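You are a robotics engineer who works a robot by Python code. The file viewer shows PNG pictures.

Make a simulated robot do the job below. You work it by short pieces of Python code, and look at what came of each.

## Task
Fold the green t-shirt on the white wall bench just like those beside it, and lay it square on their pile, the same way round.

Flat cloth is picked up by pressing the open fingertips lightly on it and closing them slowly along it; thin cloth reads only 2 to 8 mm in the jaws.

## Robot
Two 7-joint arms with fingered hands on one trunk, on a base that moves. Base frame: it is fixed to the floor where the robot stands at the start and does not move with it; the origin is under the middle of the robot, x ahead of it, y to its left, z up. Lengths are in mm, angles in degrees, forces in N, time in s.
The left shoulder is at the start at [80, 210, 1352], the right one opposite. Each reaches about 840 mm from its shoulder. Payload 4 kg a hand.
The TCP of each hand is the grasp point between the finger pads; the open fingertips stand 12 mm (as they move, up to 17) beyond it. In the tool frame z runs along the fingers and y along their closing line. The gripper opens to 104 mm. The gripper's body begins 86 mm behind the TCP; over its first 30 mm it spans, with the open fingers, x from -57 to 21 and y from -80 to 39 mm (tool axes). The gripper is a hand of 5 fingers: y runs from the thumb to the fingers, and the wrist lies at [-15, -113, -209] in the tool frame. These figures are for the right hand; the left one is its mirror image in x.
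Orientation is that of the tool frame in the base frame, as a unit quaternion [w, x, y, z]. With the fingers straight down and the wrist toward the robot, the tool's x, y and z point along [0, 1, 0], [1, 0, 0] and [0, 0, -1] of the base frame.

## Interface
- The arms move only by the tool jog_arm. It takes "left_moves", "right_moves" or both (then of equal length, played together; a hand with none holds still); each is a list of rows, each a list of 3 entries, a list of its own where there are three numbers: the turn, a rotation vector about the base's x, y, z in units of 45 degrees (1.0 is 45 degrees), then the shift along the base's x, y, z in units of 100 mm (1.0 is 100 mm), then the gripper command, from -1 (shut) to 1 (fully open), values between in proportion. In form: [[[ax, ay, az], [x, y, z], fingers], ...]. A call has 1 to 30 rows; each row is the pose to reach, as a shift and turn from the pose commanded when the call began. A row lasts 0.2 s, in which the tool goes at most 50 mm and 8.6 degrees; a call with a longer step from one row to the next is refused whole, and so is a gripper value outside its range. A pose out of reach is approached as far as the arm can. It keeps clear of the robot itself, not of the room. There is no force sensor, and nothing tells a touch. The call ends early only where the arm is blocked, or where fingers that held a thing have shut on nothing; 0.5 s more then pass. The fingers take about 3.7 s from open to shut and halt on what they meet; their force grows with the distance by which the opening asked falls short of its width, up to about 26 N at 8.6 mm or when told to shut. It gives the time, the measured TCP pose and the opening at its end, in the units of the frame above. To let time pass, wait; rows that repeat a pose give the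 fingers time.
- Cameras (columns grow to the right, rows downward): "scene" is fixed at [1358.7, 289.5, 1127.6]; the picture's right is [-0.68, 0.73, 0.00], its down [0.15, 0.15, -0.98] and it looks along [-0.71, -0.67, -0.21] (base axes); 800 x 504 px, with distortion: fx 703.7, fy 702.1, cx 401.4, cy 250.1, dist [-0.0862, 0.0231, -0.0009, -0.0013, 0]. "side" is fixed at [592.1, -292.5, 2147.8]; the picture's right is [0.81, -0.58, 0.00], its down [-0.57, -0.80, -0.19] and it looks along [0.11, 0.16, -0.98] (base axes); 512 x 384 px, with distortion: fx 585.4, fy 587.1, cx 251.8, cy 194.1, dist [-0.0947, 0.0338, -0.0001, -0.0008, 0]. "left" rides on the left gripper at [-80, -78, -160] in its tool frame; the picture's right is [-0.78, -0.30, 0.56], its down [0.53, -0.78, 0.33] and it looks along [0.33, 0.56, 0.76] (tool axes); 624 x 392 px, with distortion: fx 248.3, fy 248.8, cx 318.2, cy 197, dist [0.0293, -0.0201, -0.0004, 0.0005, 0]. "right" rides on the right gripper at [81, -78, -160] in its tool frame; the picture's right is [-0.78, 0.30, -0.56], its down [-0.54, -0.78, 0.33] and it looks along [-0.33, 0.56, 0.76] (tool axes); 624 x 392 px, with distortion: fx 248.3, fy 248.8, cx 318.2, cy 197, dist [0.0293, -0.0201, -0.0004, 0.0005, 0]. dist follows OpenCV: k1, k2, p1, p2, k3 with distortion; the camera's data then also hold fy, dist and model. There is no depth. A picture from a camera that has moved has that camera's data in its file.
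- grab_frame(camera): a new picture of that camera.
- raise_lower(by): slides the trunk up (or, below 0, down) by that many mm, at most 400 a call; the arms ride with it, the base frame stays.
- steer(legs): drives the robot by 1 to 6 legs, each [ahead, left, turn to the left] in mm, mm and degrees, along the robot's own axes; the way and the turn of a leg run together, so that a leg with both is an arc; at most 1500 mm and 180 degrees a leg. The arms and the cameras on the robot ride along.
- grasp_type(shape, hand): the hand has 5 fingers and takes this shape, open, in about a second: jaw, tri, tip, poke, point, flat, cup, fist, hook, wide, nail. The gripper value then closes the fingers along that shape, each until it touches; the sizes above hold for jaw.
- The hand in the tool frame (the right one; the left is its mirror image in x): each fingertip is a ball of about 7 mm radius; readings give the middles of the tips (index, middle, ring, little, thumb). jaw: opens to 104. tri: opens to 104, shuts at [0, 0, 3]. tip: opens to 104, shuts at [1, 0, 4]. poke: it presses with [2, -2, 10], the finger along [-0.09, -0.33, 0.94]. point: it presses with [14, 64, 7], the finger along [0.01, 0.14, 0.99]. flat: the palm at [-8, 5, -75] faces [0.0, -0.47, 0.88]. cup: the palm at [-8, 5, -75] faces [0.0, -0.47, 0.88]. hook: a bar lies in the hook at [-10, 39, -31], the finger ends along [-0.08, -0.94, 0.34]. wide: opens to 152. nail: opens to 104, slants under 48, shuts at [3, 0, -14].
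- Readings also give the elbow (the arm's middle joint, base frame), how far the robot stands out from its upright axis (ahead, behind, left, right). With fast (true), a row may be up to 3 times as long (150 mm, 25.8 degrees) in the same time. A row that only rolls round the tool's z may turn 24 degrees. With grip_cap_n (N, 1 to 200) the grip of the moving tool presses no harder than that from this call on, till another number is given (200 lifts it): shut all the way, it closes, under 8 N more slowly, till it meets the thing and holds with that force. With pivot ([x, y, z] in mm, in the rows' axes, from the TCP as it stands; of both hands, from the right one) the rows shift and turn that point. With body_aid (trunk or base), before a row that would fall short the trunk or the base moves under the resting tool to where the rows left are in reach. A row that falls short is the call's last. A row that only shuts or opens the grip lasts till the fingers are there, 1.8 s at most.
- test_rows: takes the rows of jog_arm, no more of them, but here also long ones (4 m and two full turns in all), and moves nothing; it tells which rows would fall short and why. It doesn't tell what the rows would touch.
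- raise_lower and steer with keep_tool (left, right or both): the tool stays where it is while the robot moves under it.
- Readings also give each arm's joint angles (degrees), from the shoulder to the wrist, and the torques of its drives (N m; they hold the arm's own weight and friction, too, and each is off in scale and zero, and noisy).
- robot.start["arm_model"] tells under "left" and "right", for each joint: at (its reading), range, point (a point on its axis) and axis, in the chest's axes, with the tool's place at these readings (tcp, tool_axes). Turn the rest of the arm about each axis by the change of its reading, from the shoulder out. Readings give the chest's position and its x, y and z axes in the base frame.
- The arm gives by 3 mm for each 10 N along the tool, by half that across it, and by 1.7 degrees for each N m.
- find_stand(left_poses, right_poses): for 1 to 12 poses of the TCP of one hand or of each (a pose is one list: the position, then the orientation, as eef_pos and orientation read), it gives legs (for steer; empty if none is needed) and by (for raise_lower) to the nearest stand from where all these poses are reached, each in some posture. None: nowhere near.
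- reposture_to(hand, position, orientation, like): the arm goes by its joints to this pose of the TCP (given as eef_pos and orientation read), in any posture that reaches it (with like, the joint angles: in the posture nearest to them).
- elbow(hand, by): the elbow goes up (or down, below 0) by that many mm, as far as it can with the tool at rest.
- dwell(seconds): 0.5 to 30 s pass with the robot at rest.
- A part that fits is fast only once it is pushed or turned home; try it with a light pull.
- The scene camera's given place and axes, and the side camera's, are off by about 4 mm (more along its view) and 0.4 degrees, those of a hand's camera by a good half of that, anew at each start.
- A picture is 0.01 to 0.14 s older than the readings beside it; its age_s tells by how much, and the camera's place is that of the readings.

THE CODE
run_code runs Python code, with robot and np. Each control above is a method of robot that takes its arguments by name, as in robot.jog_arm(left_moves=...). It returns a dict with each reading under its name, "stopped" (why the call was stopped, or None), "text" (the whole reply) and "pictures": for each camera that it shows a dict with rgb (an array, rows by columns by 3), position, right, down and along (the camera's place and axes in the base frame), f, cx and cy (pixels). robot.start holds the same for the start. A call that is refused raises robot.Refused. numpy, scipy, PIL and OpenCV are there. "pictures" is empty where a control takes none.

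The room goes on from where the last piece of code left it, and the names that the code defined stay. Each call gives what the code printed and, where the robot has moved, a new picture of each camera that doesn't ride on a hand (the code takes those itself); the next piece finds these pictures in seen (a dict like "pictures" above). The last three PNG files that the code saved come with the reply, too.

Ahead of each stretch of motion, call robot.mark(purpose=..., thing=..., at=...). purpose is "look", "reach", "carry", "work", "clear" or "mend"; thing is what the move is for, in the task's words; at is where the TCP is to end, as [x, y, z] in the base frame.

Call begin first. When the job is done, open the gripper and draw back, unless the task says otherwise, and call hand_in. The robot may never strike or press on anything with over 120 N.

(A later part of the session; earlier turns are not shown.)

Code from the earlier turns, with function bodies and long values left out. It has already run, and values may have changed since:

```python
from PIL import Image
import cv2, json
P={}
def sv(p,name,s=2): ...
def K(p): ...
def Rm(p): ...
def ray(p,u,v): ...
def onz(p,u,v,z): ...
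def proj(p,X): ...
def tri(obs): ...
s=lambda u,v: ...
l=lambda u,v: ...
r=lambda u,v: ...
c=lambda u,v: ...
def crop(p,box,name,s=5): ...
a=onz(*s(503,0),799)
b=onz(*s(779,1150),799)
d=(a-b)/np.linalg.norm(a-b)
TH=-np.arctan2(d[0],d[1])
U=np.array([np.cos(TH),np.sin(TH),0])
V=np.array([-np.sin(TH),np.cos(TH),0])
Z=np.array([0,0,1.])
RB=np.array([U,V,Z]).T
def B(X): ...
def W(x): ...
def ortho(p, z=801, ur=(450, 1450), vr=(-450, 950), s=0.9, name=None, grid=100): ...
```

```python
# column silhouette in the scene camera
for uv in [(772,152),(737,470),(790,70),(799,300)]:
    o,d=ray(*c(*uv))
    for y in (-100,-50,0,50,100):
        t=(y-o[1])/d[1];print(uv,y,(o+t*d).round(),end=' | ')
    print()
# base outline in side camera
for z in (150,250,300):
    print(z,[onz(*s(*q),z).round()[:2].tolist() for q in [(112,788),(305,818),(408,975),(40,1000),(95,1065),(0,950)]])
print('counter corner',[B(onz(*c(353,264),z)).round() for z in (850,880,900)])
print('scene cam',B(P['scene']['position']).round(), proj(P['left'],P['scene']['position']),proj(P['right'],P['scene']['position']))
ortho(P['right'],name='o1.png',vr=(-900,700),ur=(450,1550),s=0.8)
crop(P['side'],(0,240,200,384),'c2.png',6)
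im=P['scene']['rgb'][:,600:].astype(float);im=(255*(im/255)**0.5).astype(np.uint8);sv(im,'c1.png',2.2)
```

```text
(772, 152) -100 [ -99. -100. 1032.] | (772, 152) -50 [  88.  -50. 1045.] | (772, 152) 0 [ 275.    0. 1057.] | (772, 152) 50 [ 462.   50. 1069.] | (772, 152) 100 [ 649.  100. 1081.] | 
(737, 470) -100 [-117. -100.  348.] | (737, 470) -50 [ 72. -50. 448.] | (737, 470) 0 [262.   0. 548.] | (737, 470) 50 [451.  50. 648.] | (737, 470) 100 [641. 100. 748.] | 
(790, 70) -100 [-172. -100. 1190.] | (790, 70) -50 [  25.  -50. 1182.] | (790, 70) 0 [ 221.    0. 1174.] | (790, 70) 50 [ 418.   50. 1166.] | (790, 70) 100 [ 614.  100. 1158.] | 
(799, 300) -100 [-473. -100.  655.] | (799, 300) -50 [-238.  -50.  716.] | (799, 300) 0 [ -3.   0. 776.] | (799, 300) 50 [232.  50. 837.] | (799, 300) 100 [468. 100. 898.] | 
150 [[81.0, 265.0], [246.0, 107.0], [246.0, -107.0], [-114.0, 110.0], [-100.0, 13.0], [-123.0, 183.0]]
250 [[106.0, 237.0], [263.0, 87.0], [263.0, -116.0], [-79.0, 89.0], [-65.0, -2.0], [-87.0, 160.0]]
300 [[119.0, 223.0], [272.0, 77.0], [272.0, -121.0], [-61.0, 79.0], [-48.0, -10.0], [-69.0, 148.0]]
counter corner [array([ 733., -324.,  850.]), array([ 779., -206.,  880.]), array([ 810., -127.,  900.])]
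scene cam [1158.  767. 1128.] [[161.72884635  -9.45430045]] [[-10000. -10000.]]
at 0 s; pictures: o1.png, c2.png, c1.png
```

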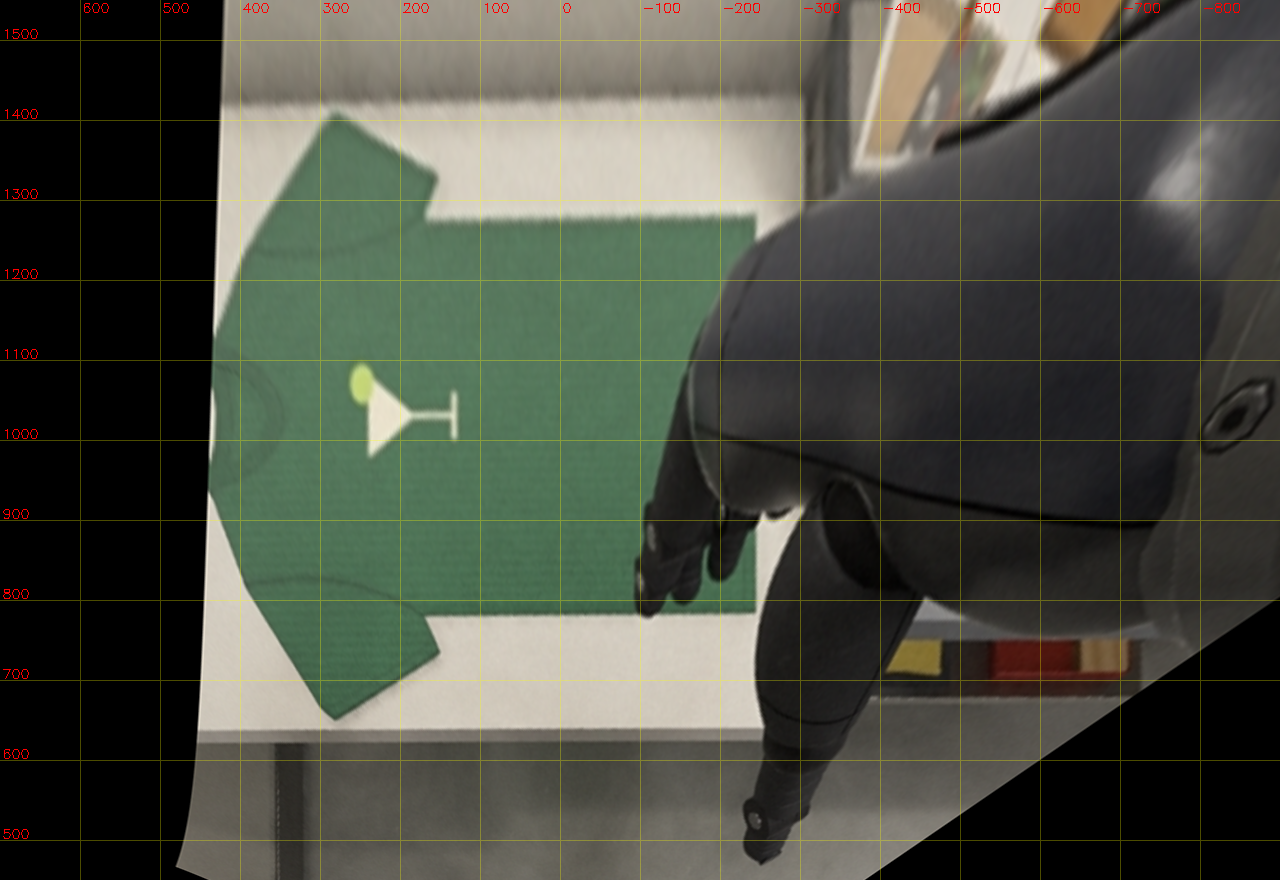

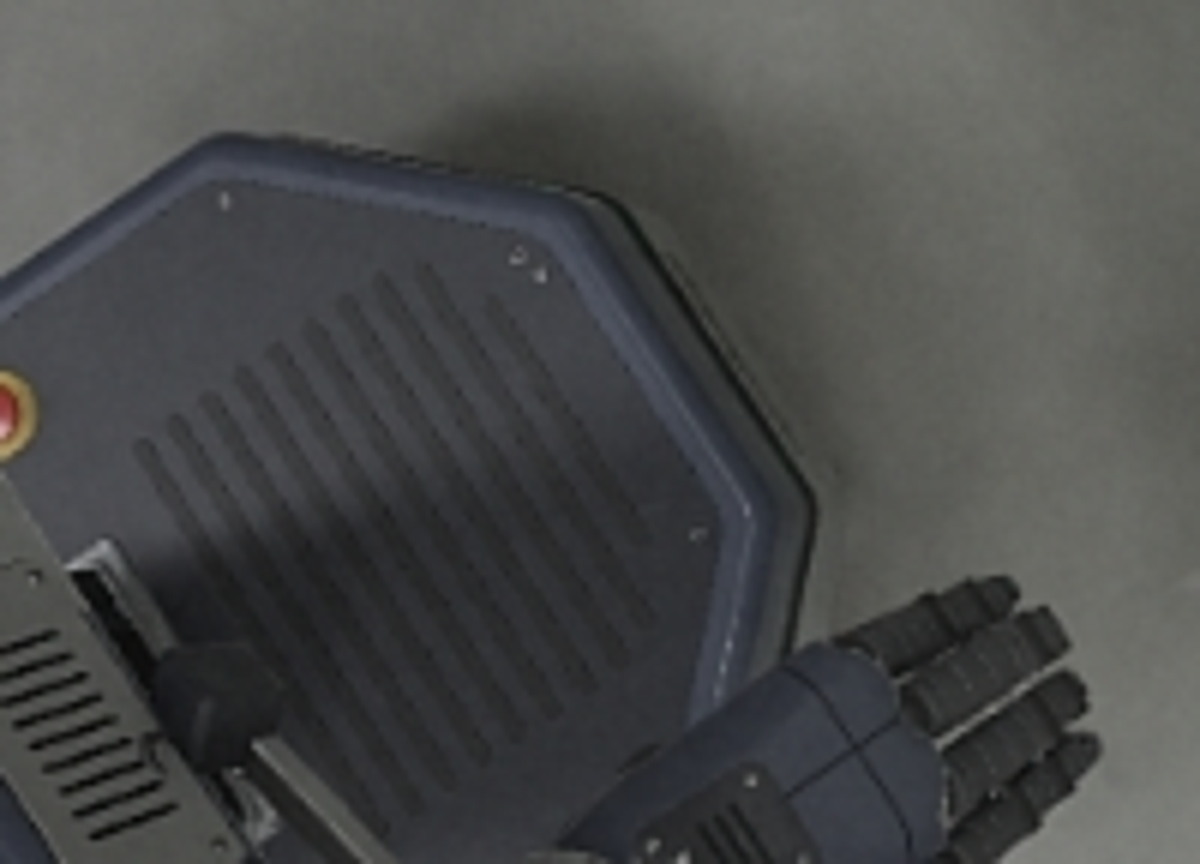

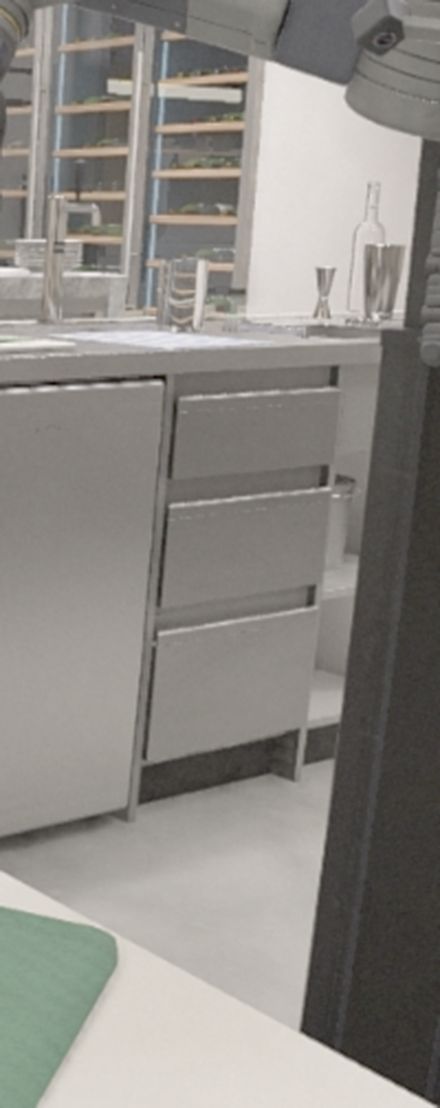

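```python
from scipy.spatial.transform import Rotation as Ro, Slerp
last=robot.start
def q2R(q): return Ro.from_quat([q[1],q[2],q[3],q[0]])
def R2q(R):
    x,y,z,w=R.as_quat();return [float(w),float(x),float(y),float(z)]
R0=q2R([0,0.70711,0.70711,0]); RBr=Ro.from_matrix(RB)
def ori(yaw=0,pitch=0,roll=0):
    # bench frame; pitch>0: fingers lean away from the wrist side (forward)
    return RBr*Ro.from_euler('z',yaw,degrees=True)*Ro.from_euler('y',-pitch,degrees=True)*Ro.from_euler('x',roll,degrees=True)*R0
CMD={}
def sync(r):
    for h in('left','right'):
        g=CMD.get(h,{}).get('g',1.0)
        CMD[h]=dict(p=np.array(r[h+'_eef_pos'],float),R=q2R(r[h+'_orientation']),g=g)
def show(r):
    global last; last=r
    print('t',r['time_s'],'stopped',r['stopped'])
    for h in('left','right'):
        e=(RBr.inv()*q2R(r[h+'_orientation'])*R0.inv()).as_euler('ZYX',degrees=True)
        print(h,'pos',B(r[h+'_eef_pos']).round(1),'cmd',B(CMD[h]['p']).round(1),'ypr',(e*[1,-1,1]).round(1),'gap',r[h+'_finger_gap'],'elbow',B(r[h+'_elbow']).round())
        print('   tips',r[h+'_fingertips']);print('   q',r[h+'_joint angles'],'tq',r[h+'_joint torques'])
    x,y,hd=r['robot x, y, heading'];print('base',B([x,y,0]).round(1)[:2],round(hd-np.degrees(TH),1),'chest z',r['chest position'][2],'out',r['stands out'])
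def leg_to(u,v,hd):
    x,y,h0=last['robot x, y, heading'];T=W([u,v,0])[:2]-[x,y];th=np.radians(hd)+TH-np.radians(h0)
    a=np.radians(h0)+th/2;k=1 if abs(th)<1e-6 else 2*np.sin(th/2)/th
    al=np.array([[np.cos(a),np.sin(a)],[-np.sin(a),np.cos(a)]])@T/k
    return [float(al[0]),float(al[1]),float(np.degrees(th))]
def grab(cs=('left','right')):
    for cn in cs: P[cn]=robot.grab_frame(camera=cn)['pictures'][cn]
P0=dict(P)
sync(last)
lg=leg_to(540,95,0);print(lg)
robot.mark(purpose='reach',thing='green t-shirt',at=W([1000,199,1069]).tolist())
res=robot.steer(legs=[lg]);sync(res);show(res)
grab();P1=dict(P)
sv(P['left'],'left.png');sv(P['right'],'right.png')
```

```text
[549.5349940037452, -5.228377859017869, -21.47619865289149]
t 4.2 stopped None
left pos [1007.5  199.9 1068.7] cmd [1007.5  199.9 1068.7] ypr [-0.  -0.2 -0. ] gap 103.7 elbow [ 700.  294. 1061.]
   tips [[-5.9, 58.3, 2.6], [10.9, 59.1, 3.4], [28.2, 59.5, 0.3], [43.2, 56.9, -19.4], [-0.4, -59.2, 1.9]]
   q [-12.5, 18.3, -7.8, 114.6, -9.9, -97.6, 16.3] tq [-0.19, 6.95, -0.5, 5.17, -0.29, 0.84, -0.05]
right pos [ 929.7 -155.5 1117.4] cmd [ 929.7 -155.5 1117.4] ypr [-0.  -0.3  0. ] gap 103.7 elbow [ 785.  113. 1234.]
   tips [[6.7, 57.0, 2.9], [-10.2, 59.4, 3.6], [-27.5, 58.7, 0.1], [-42.1, 56.5, -19.1], [-0.4, -58.9, 1.9]]
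   q [-50.6, 67.0, 87.9, 133.8, -37.6, -98.1, -72.2] tq [-0.37, 7.38, -3.53, 2.1, 0.79, 0.19, 0.0]
base [539.6  97.4] -0.1 chest z 1352.2 out [540.0, 270.0, 290.0, 320.0]
at 4 s; pictures: scene, side, left.png, right.png
```

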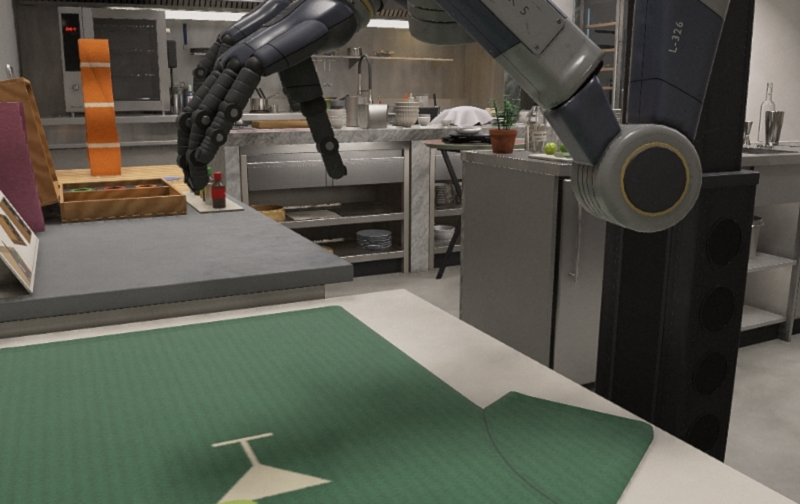

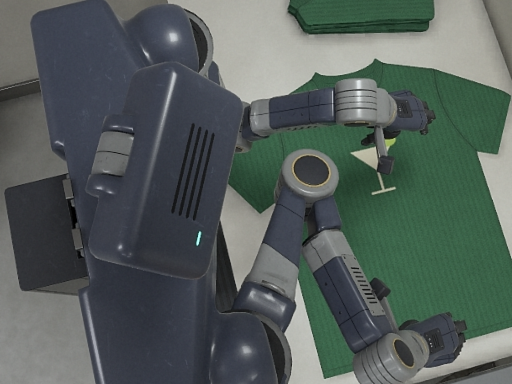

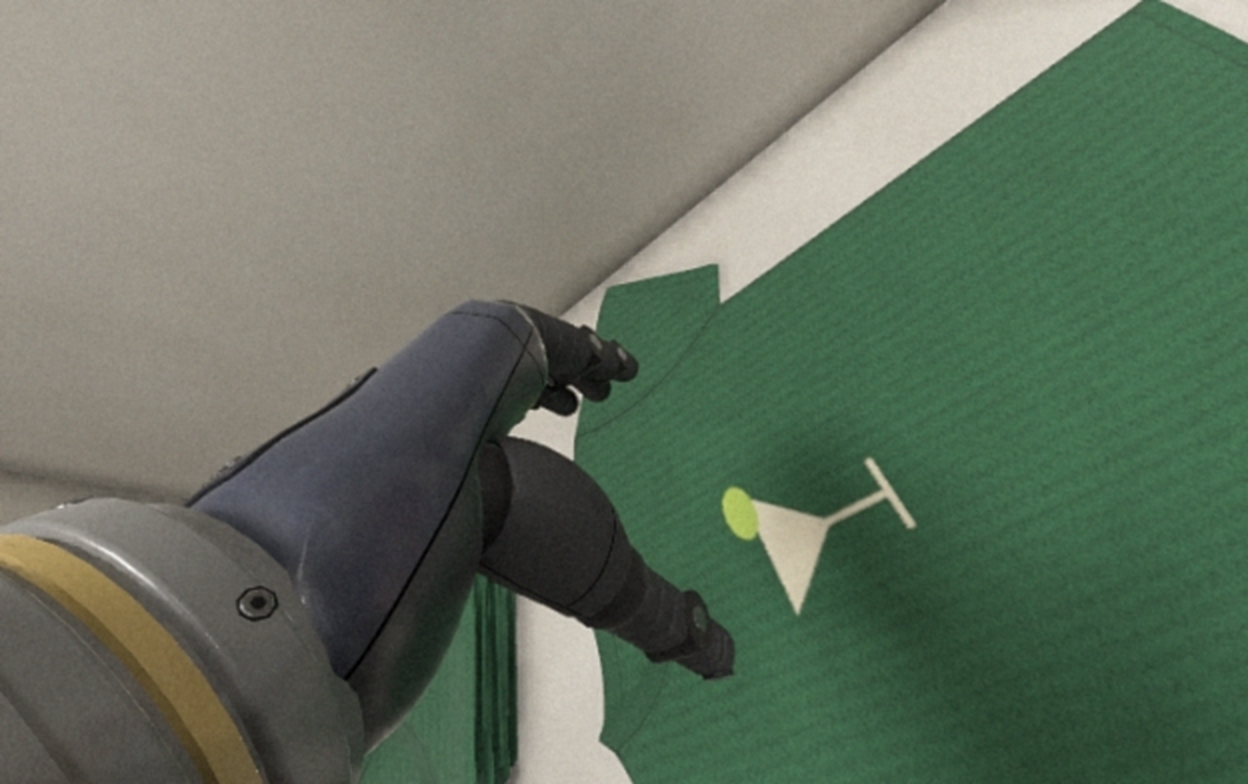

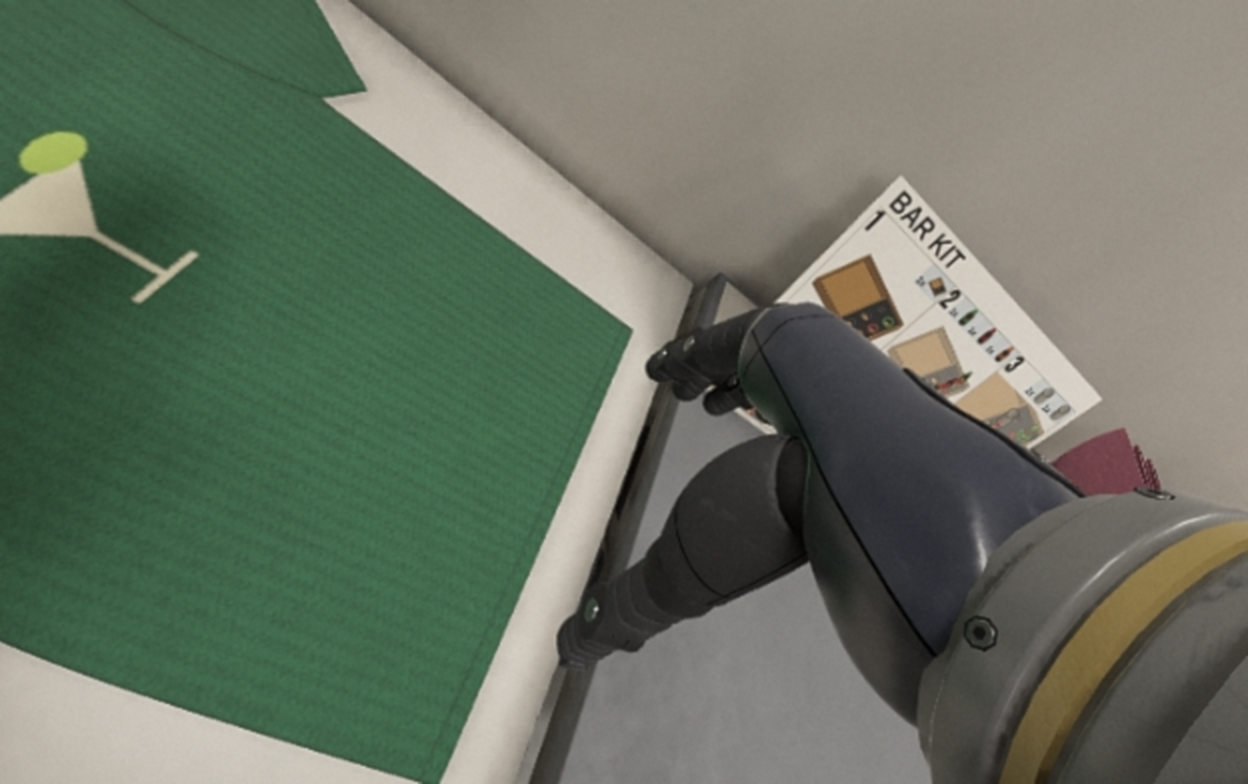

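```python
l1=lambda u,v:(P1['left'],(u+.5)/2-.5,(v+.5)/2-.5)
r1=lambda u,v:(P1['right'],(u+.5)/2-.5,(v+.5)/2-.5)
l0=lambda u,v:(P0['left'],(u+.5)/2-.5,(v+.5)/2-.5)
r0=lambda u,v:(P0['right'],(u+.5)/2-.5,(v+.5)/2-.5)
def tb(o):
    X,e=tri(o);return B(X).round(1),e
print('stem near',tb([l1(913,526),r1(135,300),r0(632,177)]))
print('stem far',tb([l1(868,459),r1(197,254),r0(652,168)]))
print('far pit',tb([l1(720,304),r1(324,98)]))
print('far low',tb([l1(718,264),r1(367,92),r0(722,125)]))
print('far hem',tb([l1(1153,-3),r1(633,329),r0(830,301)]))
print('collar',tb([l1(600,740),l0(634,80)]))
print('glass',tb([l1(798,616),r0(579,120)]))
# hand camera model
CAM={}
for h in('left','right'):
    Rt=q2R(last[h+'_orientation']);p=P1[h]
    CAM[h]=(Rt.inv().apply(p['position']-np.array(last[h+'_eef_pos'])),Rt.inv().apply(Rm(p)))
def vcam(h,pos,R):
    p=dict(P1[h]);p['position']=W(pos)+R.apply(CAM[h][0]);a=R.apply(CAM[h][1]);p['right'],p['down'],p['along']=a;return p
pile=np.array([[955,570,846],[1275,525,846],[1325,795,846],[1015,850,846],[945,775,846],[925,637,800],[955,570,800],[1260,505,800]])
tiles=[]
for pos,yaw,pit in [((886,405,1050),45,0),((886,405,1050),60,0),((886,405,1050),30,-25),((886,405,1050),45,-20),((886,420,1080),0,0),((886,420,950),20,0)]:
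    q=proj(vcam('left',pos,ori(yaw,pit)),pile@RB.T)
    im=P1['left']['rgb'].copy();cv2.polylines(im,[q.astype(np.int32)],True,(255,0,0),2);cv2.putText(im,str((pos,yaw,pit)),(5,20),0,.6,(255,255,0),2);tiles.append(im)
Image.fromarray(np.vstack([np.hstack(tiles[:2]),np.hstack(tiles[2:4]),np.hstack(tiles[4:])])).save('c2.png')
crop(P1['left'],(170,270,290,392),'c1.png',7)
```

```text
stem near (array([1000.6,  133.1,  800.7]), [4.3, 2.6, 1.9])
stem far (array([1059.8,  133.2,  797.8]), [4.6, 3.6, 2.0])
far pit (array([1302.7,  180.6,  770.8]), [2.1, 2.1])
far low (array([1327.6,  152.6,  798.9]), [4.8, 4.2, 3.3])
far hem (array([1275.8, -243.3,  801.8]), [3.0, 1.9, 1.2])
collar (array([944.7, 395.3, 887.7]), [2.4, 2.4])
glass (array([974.9, 240.2, 805.1]), [4.0, 4.0])
at 4 s; pictures: c2.png, c1.png
```

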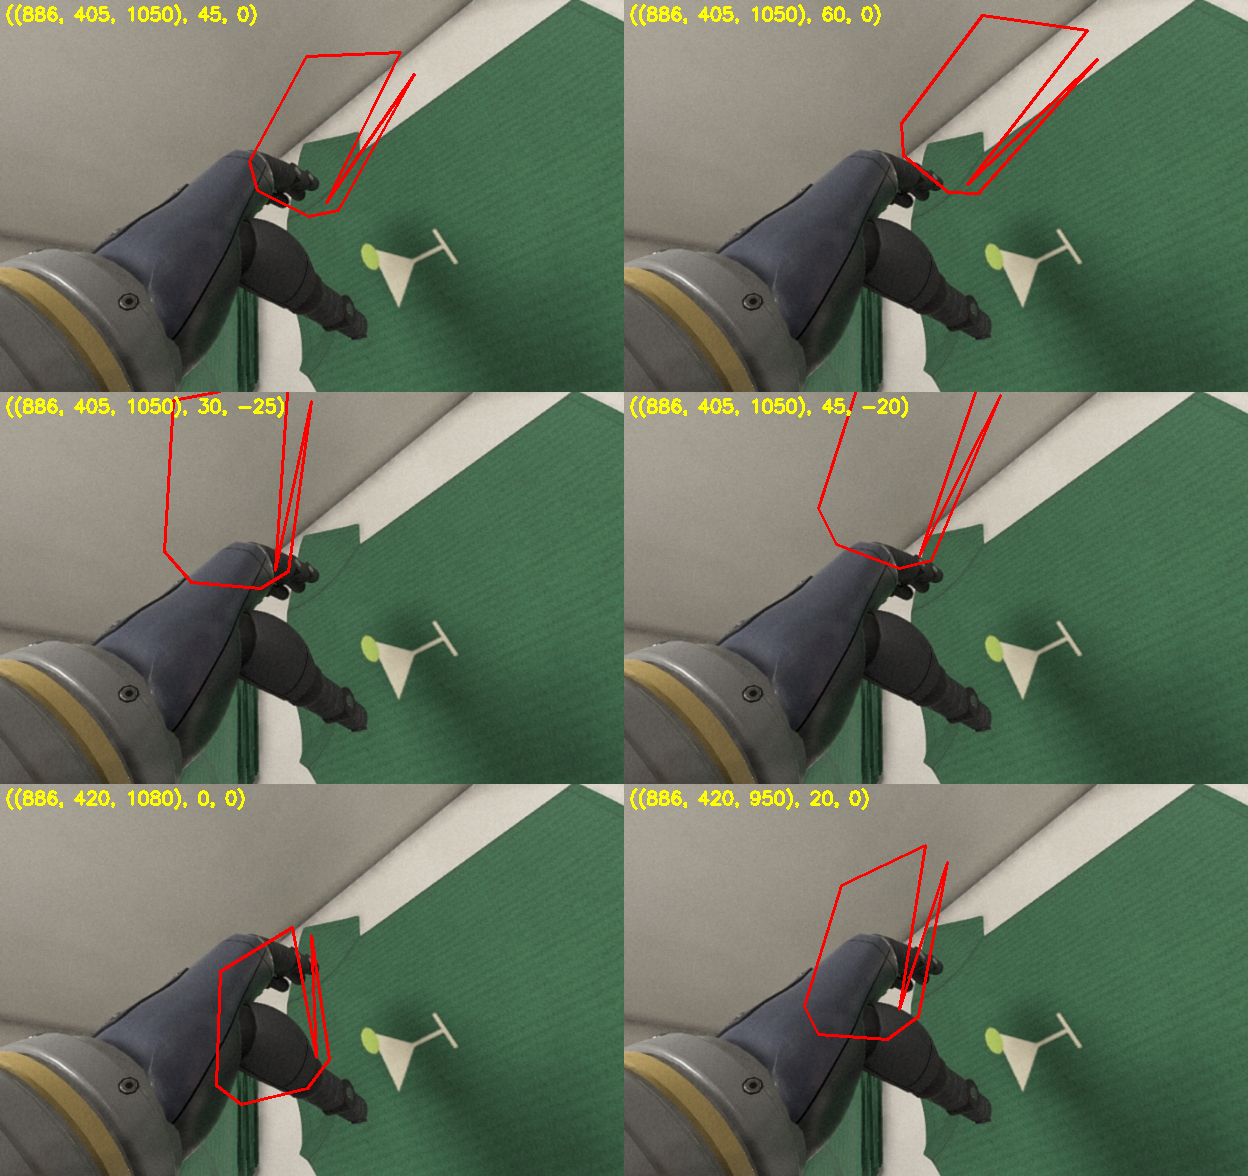

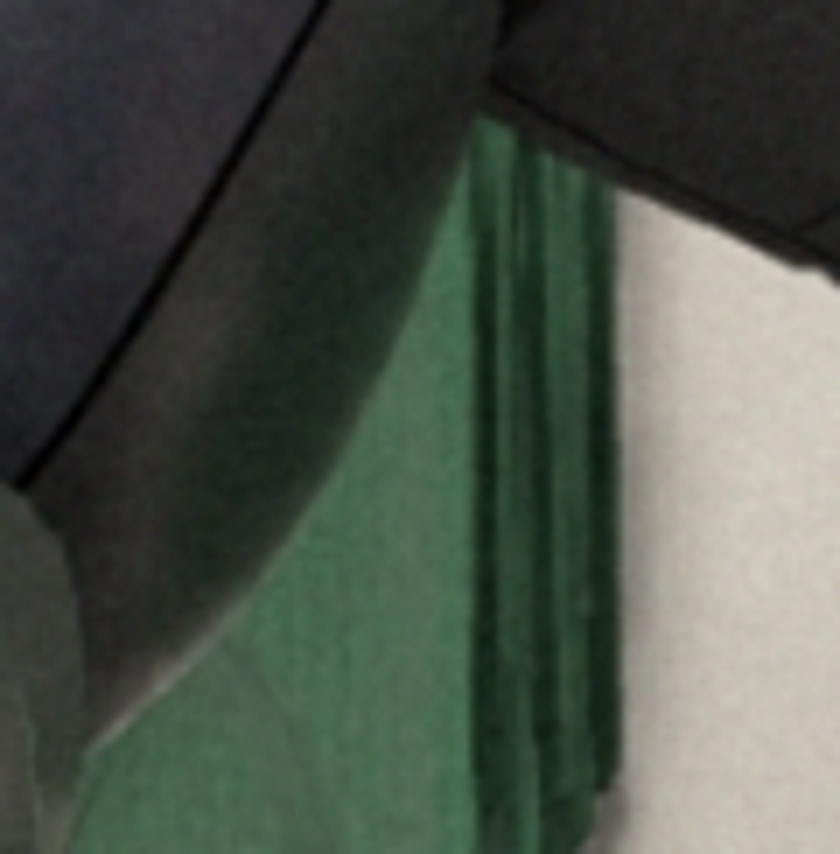

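```python
def G(gap): return float(np.clip(gap/52.-1,-1,1))
def mkrows(h,poses):
    c0=CMD[h];out=[]
    for p,R,g in poses:
        out.append([((R*c0['R'].inv()).as_rotvec(degrees=True)/45).tolist(),((W(p)-c0['p'])/100).tolist(),float(g)])
    return out
def cur(h): return (B(CMD[h]['p']),CMD[h]['R'],CMD[h]['g'])
def ease(n,kind='both'):
    t=np.arange(1,n+1)/n
    if kind=='lin':return t
    if kind=='in':return 0.35*t+0.65*(1-np.cos(t*np.pi/2))
    if kind=='out':return 0.35*t+0.65*np.sin(t*np.pi/2)
    return 0.35*t+0.65*(1-np.cos(np.pi*t))/2
def seg(a,b,n,kind='both',via=None):
    sl=Slerp([0,1],Ro.concatenate([a[1],b[1]]));o=[]
    for t in ease(n,kind):
        pa,pb=np.array(a[0],float),np.array(b[0],float)
        p=pa+(pb-pa)*t if via is None else (1-t)**2*pa+2*t*(1-t)*np.array(via,float)+t*t*pb
        o.append((p,sl(min(t,1)),a[2]+(b[2]-a[2])*t))
    return o
def args(L,R):
    kw={}
    if L:kw['left_moves']=mkrows('left',L)
    if R:kw['right_moves']=mkrows('right',R)
    return kw
def test(L=None,R=None):
    t=robot.test_rows(**args(L,R));print(t['text'][:900]);return t
def go(L=None,R=None,**k):
    res=robot.jog_arm(**args(L,R),**k)
    for h,S in(('left',L),('right',R)):
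        if S:CMD[h]=dict(p=W(S[-1][0]),R=S[-1][1],g=S[-1][2])
    if res['stopped']: print('STOP',res['text'][:600]);sync(res)
    show(res);return res
L=seg(cur('left'),((886,405,985),ori(48),G(60)),10)
R=seg(cur('right'),((886,-212,985),ori(0),G(60)),10)
t=test(L,R)
```

```text
every row is in reach
left fingertips at the last pose, as now bent (base frame): [[1026.0, 73.0, 983.0], [1019.0, 89.0, 982.0], [1012.0, 105.0, 986.0], [1003.0, 117.0, 1005.0], [918.0, 27.0, 984.0]]
right fingertips at the last pose, as now bent (base frame): [[801.0, -537.0, 983.0], [796.0, -553.0, 982.0], [790.0, -569.0, 986.0], [782.0, -582.0, 1005.0], [690.0, -500.0, 984.0]]
at 4 s; pictures: scene, side
```

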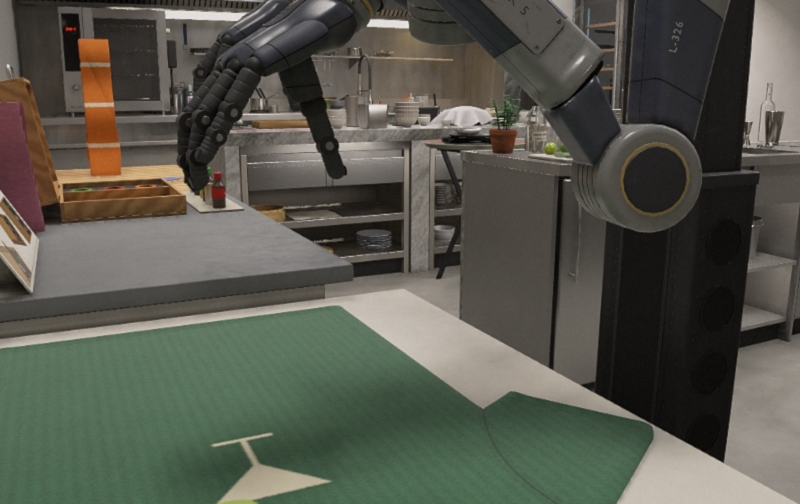

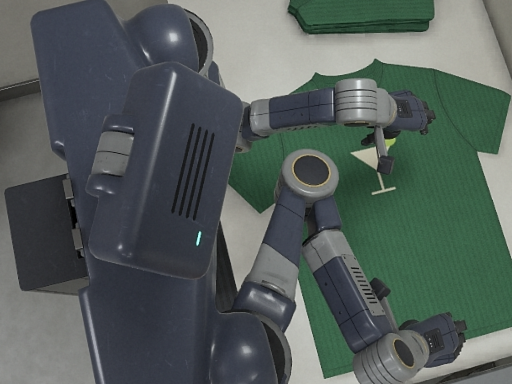

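```python
robot.mark(purpose='reach',thing='green t-shirt, near fold line',at=W([886,405,985]).tolist())
res=go(L,R)
grab();P2=dict(P)
sv(P['left'],'left.png');sv(P['right'],'right.png')
ortho(P['left'],z=846,name='o3.png',ur=(850,1450),vr=(350,950),s=1.5)
```

```text
t 7.2 stopped None
left pos [883.9 405.2 986.1] cmd [886. 405. 985.] ypr [48.   0.2 -0. ] gap 60.2 elbow [ 523.  304. 1070.]
   tips [[-5.8, 36.9, 4.4], [11.6, 37.0, 3.5], [26.8, 37.8, -0.2], [42.9, 38.8, -12.2], [-0.2, -38.4, 2.6]]
   q [1.3, -16.3, 5.1, 127.1, -22.8, -82.2, 39.5] tq [0.2, 0.51, -0.05, 6.04, -0.47, 0.79, -0.09]
right pos [ 884.1 -212.   986.1] cmd [ 886. -212.  985.] ypr [-0.  -0.2 -0.1] gap 59.5 elbow [ 784.   72. 1176.]
   tips [[6.0, 37.5, 4.8], [-11.0, 38.1, 3.9], [-27.0, 38.5, -0.1], [-41.0, 36.0, -10.7], [0.4, -38.7, 3.4]]
   q [-45.3, 52.0, 121.3, 125.0, -5.5, -90.9, -89.6] tq [-0.6, 5.39, -2.86, 4.67, 0.89, -0.02, 0.0]
base [539.6  97.4] -0.1 chest z 1352.3 out [410.0, 270.0, 380.0, 370.0]
at 7 s; pictures: scene, side, left.png, right.png, o3.png
```

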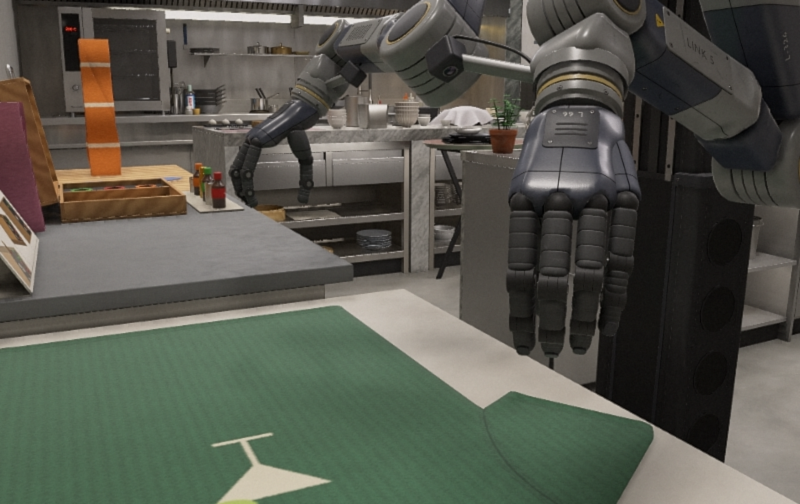

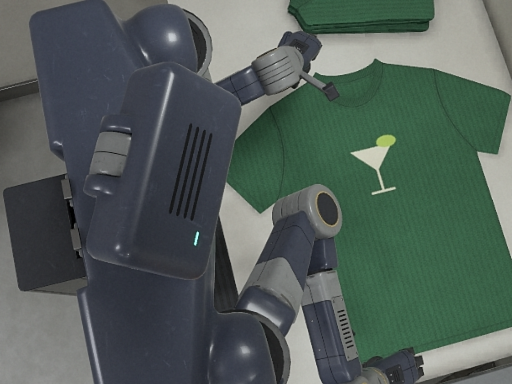

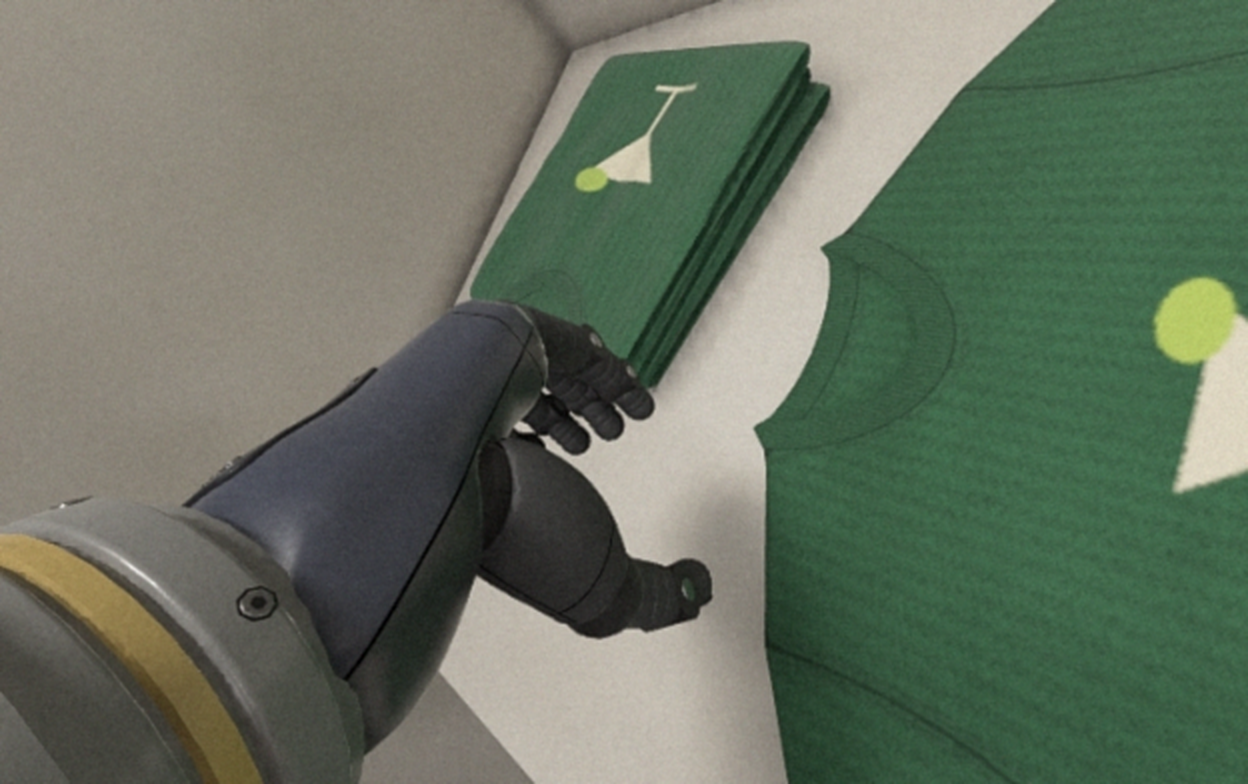

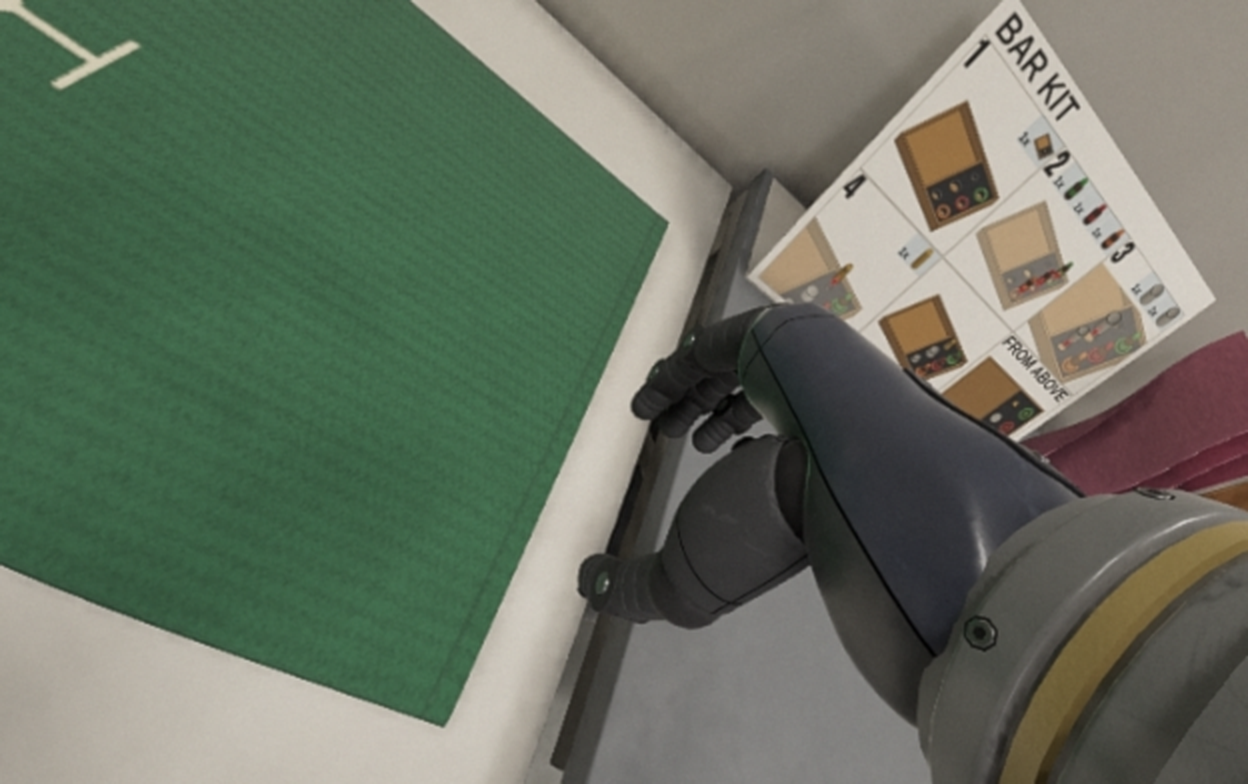

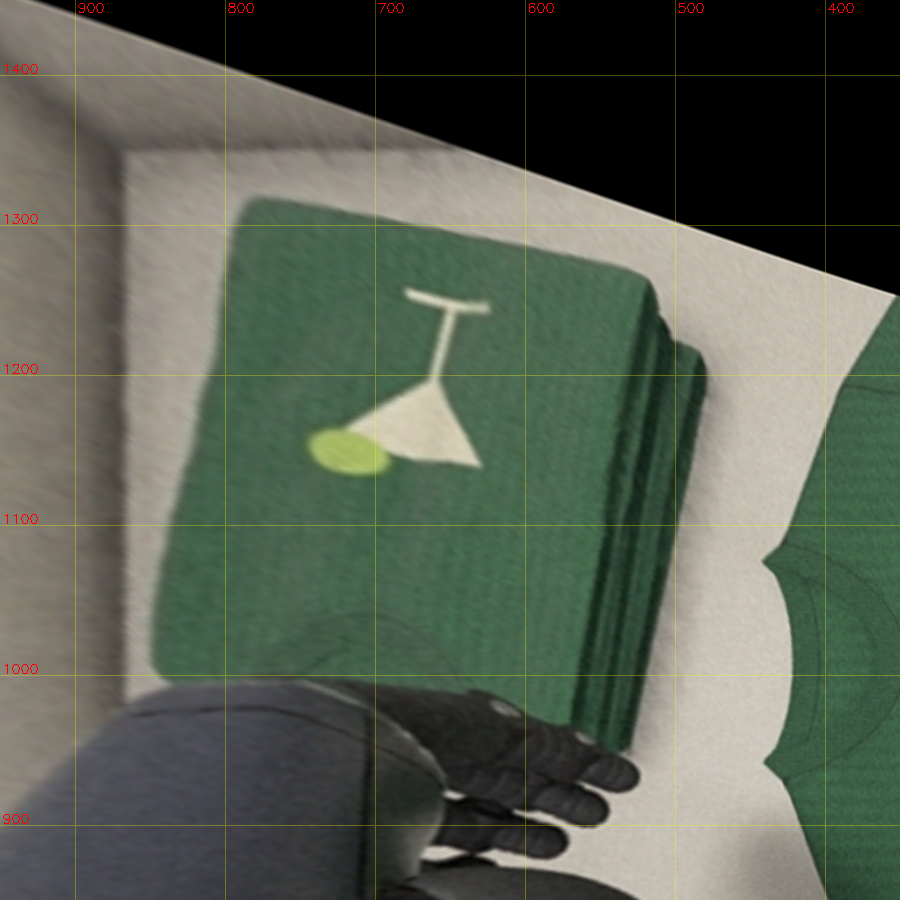

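```python
l2=lambda u,v:(P2['left'],(u+.5)/2-.5,(v+.5)/2-.5)
r2=lambda u,v:(P2['right'],(u+.5)/2-.5,(v+.5)/2-.5)
lc=lambda u,v:(P0['left'],200+(u+.5)/8-.5,(v+.5)/8-.5)
sc=lambda u,v:(P0['side'],270+(u+.5)/8-.5,(v+.5)/8-.5)
print('far right corner',tb([l2(806,44),lc(757,40),sc(1305,148)]))
print('far left corner',tb([l2(608,58),lc(352,292)]))
print('near left',tb([l2(471,293),lc(172,830)]))
print('bottom far right',tb([l2(829,90),lc(838,125),sc(1262,242)]))
print('glass corner',tb([l2(651,183),lc(542,376)]))
print('lime',tb([l2(591,180),lc(402,470)]))
print('collar near',tb([l2(754,428),l1(600,740),l0(634,153),s(946,217)]))
print('collar far',tb([l2(821,248),l0(634,80),s(1127,176)]))
print('glass',tb([l2(1174,493),l1(798,616),r0(579,120)]))
print('hem near',tb([r2(444,726),r0(712,452),s(973,1136)]))
print('hem far',tb([r2(668,223),r1(633,329),r0(830,301),l1(1153,-3)]))
print('stem',tb([r2(56,87),r1(135,300),l1(913,526)]))
print('scene cam in left',proj(P2['left'],P['scene']['position']))
crop(P2['left'],(225,10,425,210),'c1.png',6)
ortho(P2['left'],z=801.5,name='o1.png',ur=(700,1300),vr=(150,650),s=1.6,grid=50)
ortho(P2['right'],z=801.5,name='o2.png',ur=(700,1350),vr=(-350,200),s=1.6,grid=50)
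```

```text
far right corner (array([1255.4,  514.1,  851.7]), [1.4, 1.8, 2.4])
far left corner (array([1306.3,  770.9,  853. ]), [0.9, 0.9])
near left (array([998.6, 829.5, 853.8]), [0.9, 0.9])
bottom far right (array([1251.5,  505.1,  808.3]), [1.1, 1.2, 2.2])
glass corner (array([1133.4,  621.5,  852.6]), [0.6, 0.6])
lime (array([1143.9,  710.7,  850.3]), [0.2, 0.2])
collar near (array([948.4, 461.5, 800. ]), [1.8, 0.7, 3.4, 1.5])
collar far (array([1103.8,  462.4,  799.2]), [2.1, 2.3, 0.3])
glass (array([976.5, 242.9, 801.9]), [2.9, 3.1, 5.6])
hem near (array([ 780.8, -241.2,  805.8]), [3.1, 0.4, 3.3])
hem far (array([1276. , -243.6,  801.2]), [0.9, 2.1, 1.5, 2.8])
stem (array([1002.8,  135.3,  792.2]), [1.6, 1.9, 3.5])
scene cam in left [[148.10825005 -47.25345999]]
at 7 s; pictures: c1.png, o1.png, o2.png
```

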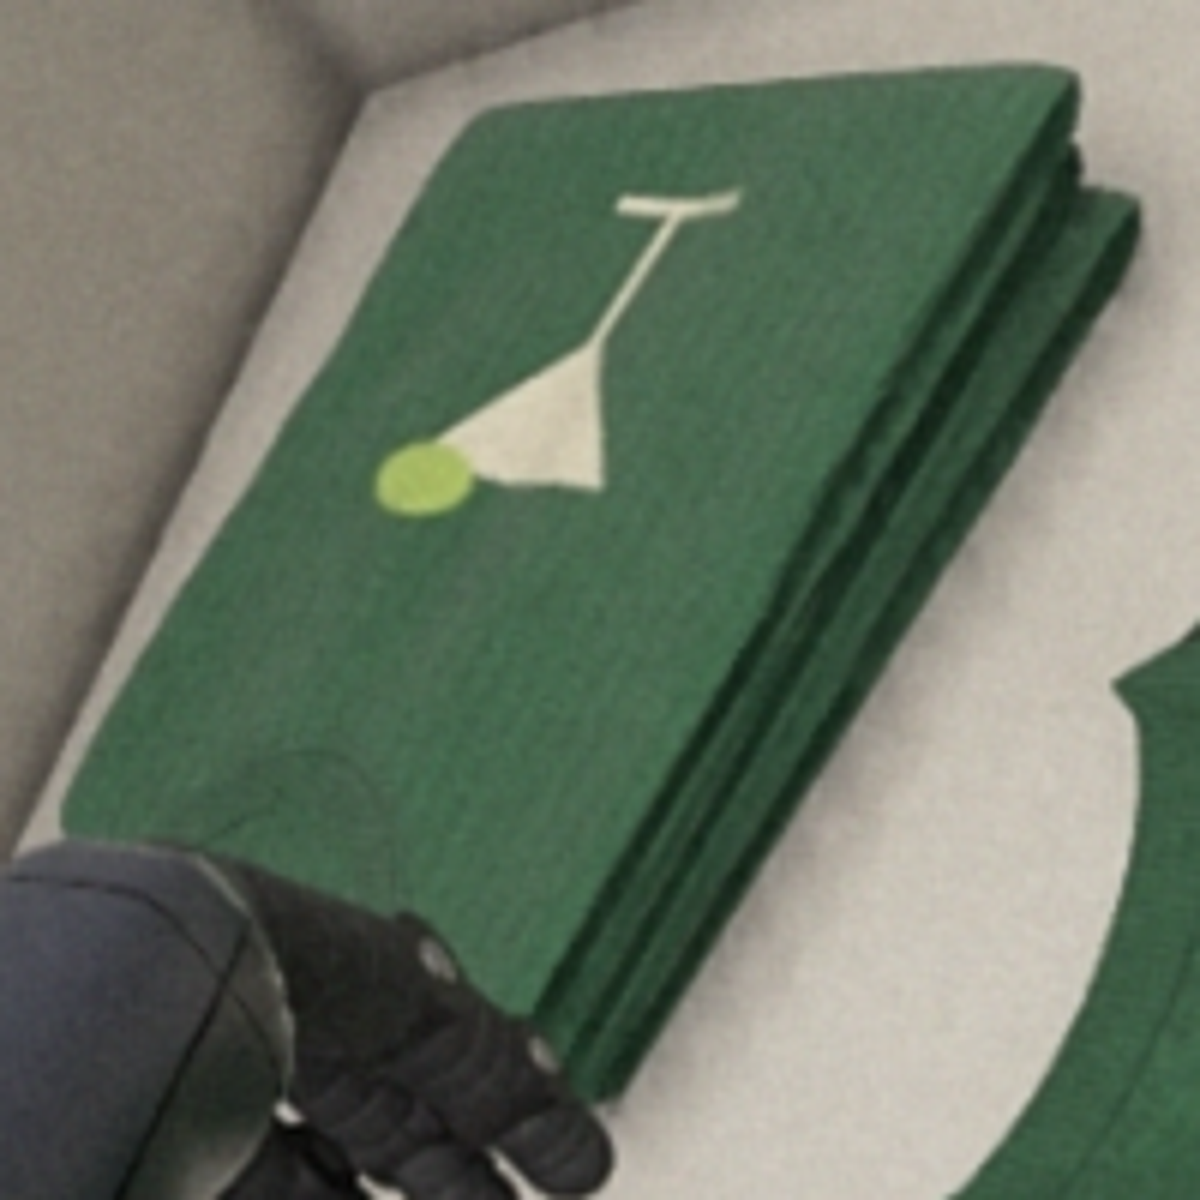

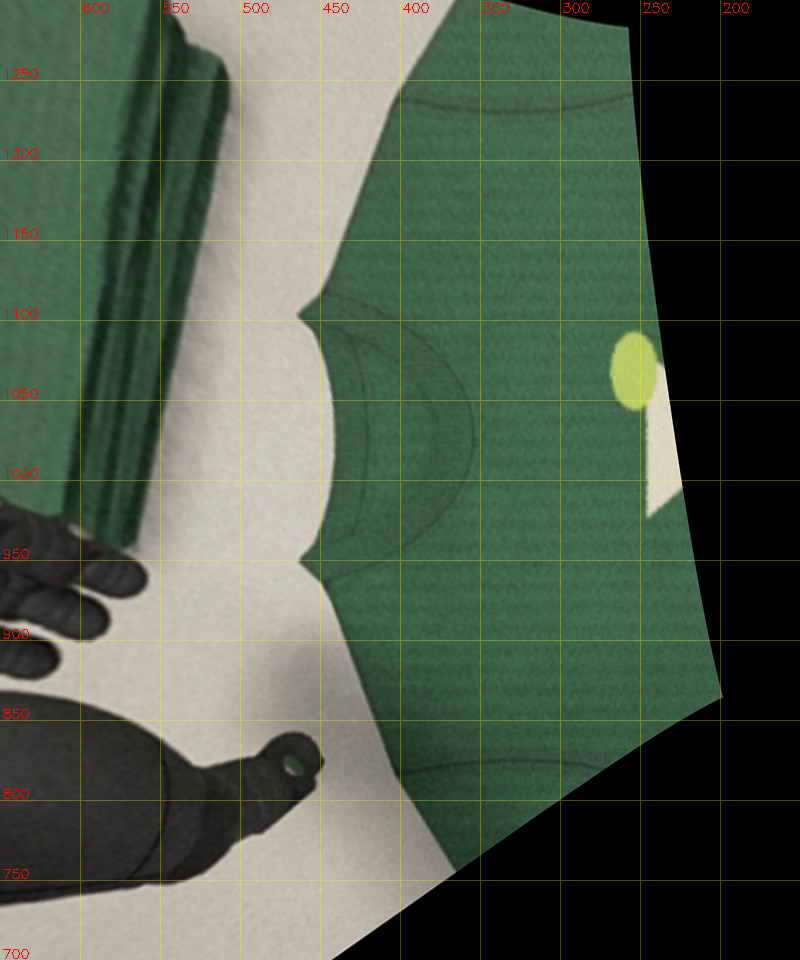

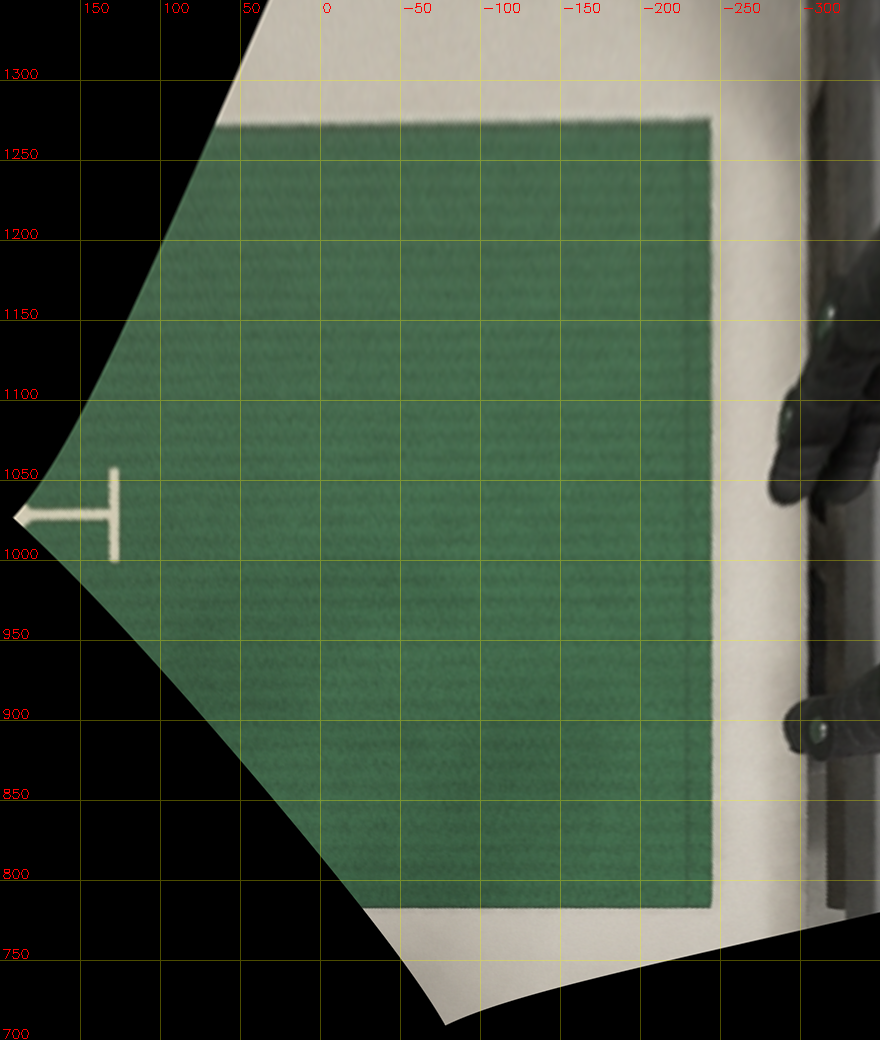

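```python
def two(a,b,c_,n1,n2):
    return seg(a,b,n1,'in')+seg(b,c_,n2,'out')
L=seg(cur('left'),((889,398,835),ori(0),G(60)),8)+seg(((889,398,835),ori(0),G(60)),((889,398,810),ori(0),G(60)),4,'out')
R=seg(cur('right'),((889,-217,835),ori(0),G(60)),8)+seg(((889,-217,835),ori(0),G(60)),((889,-217,810),ori(0),G(60)),4,'out')
t=robot.test_rows(**args(L,R));print(t['text'][:100])
robot.mark(purpose='reach',thing='green t-shirt, near fold line',at=W([889,398,810]).tolist())
res=go(L,R)
grab()
sv(P['left'],'left.png');sv(P['right'],'right.png')
```

```text
every row is in reach
left fingertips at the last pose, as now bent (base frame): [[1004.0, 26.0, 80
t 10.1 stopped None
left pos [887.3 397.9 813.2] cmd [889. 398. 810.] ypr [ 0.1  0.4 -0. ] gap 60.5 elbow [ 488.  337. 1087.]
   tips [[-5.8, 36.9, 4.4], [11.6, 37.0, 3.5], [26.8, 37.8, -0.2], [42.9, 38.8, -12.2], [-0.2, -38.4, 2.6]]
   q [-16.1, -24.6, 30.5, 95.0, 27.8, -38.4, -24.5] tq [-0.09, -1.53, 0.11, 4.83, 0.04, 0.33, -0.07]
right pos [ 887.3 -217.   813. ] cmd [ 889. -217.  810.] ypr [ 0.1  0.1 -0.1] gap 59.8 elbow [ 763.   46. 1136.]
   tips [[6.0, 37.5, 4.8], [-11.5, 36.6, 4.4], [-27.0, 38.5, -0.1], [-41.0, 36.0, -10.7], [0.4, -38.7, 3.4]]
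   q [-45.3, 41.2, 137.1, 93.7, 10.9, -67.4, -103.3] tq [-0.06, 3.94, -1.79, 3.44, 0.22, 0.22, -0.06]
base [539.6  97.4] -0.1 chest z 1352.3 out [410.0, 270.0, 360.0, 380.0]
at 10 s; pictures: scene, side, left.png, right.png
```

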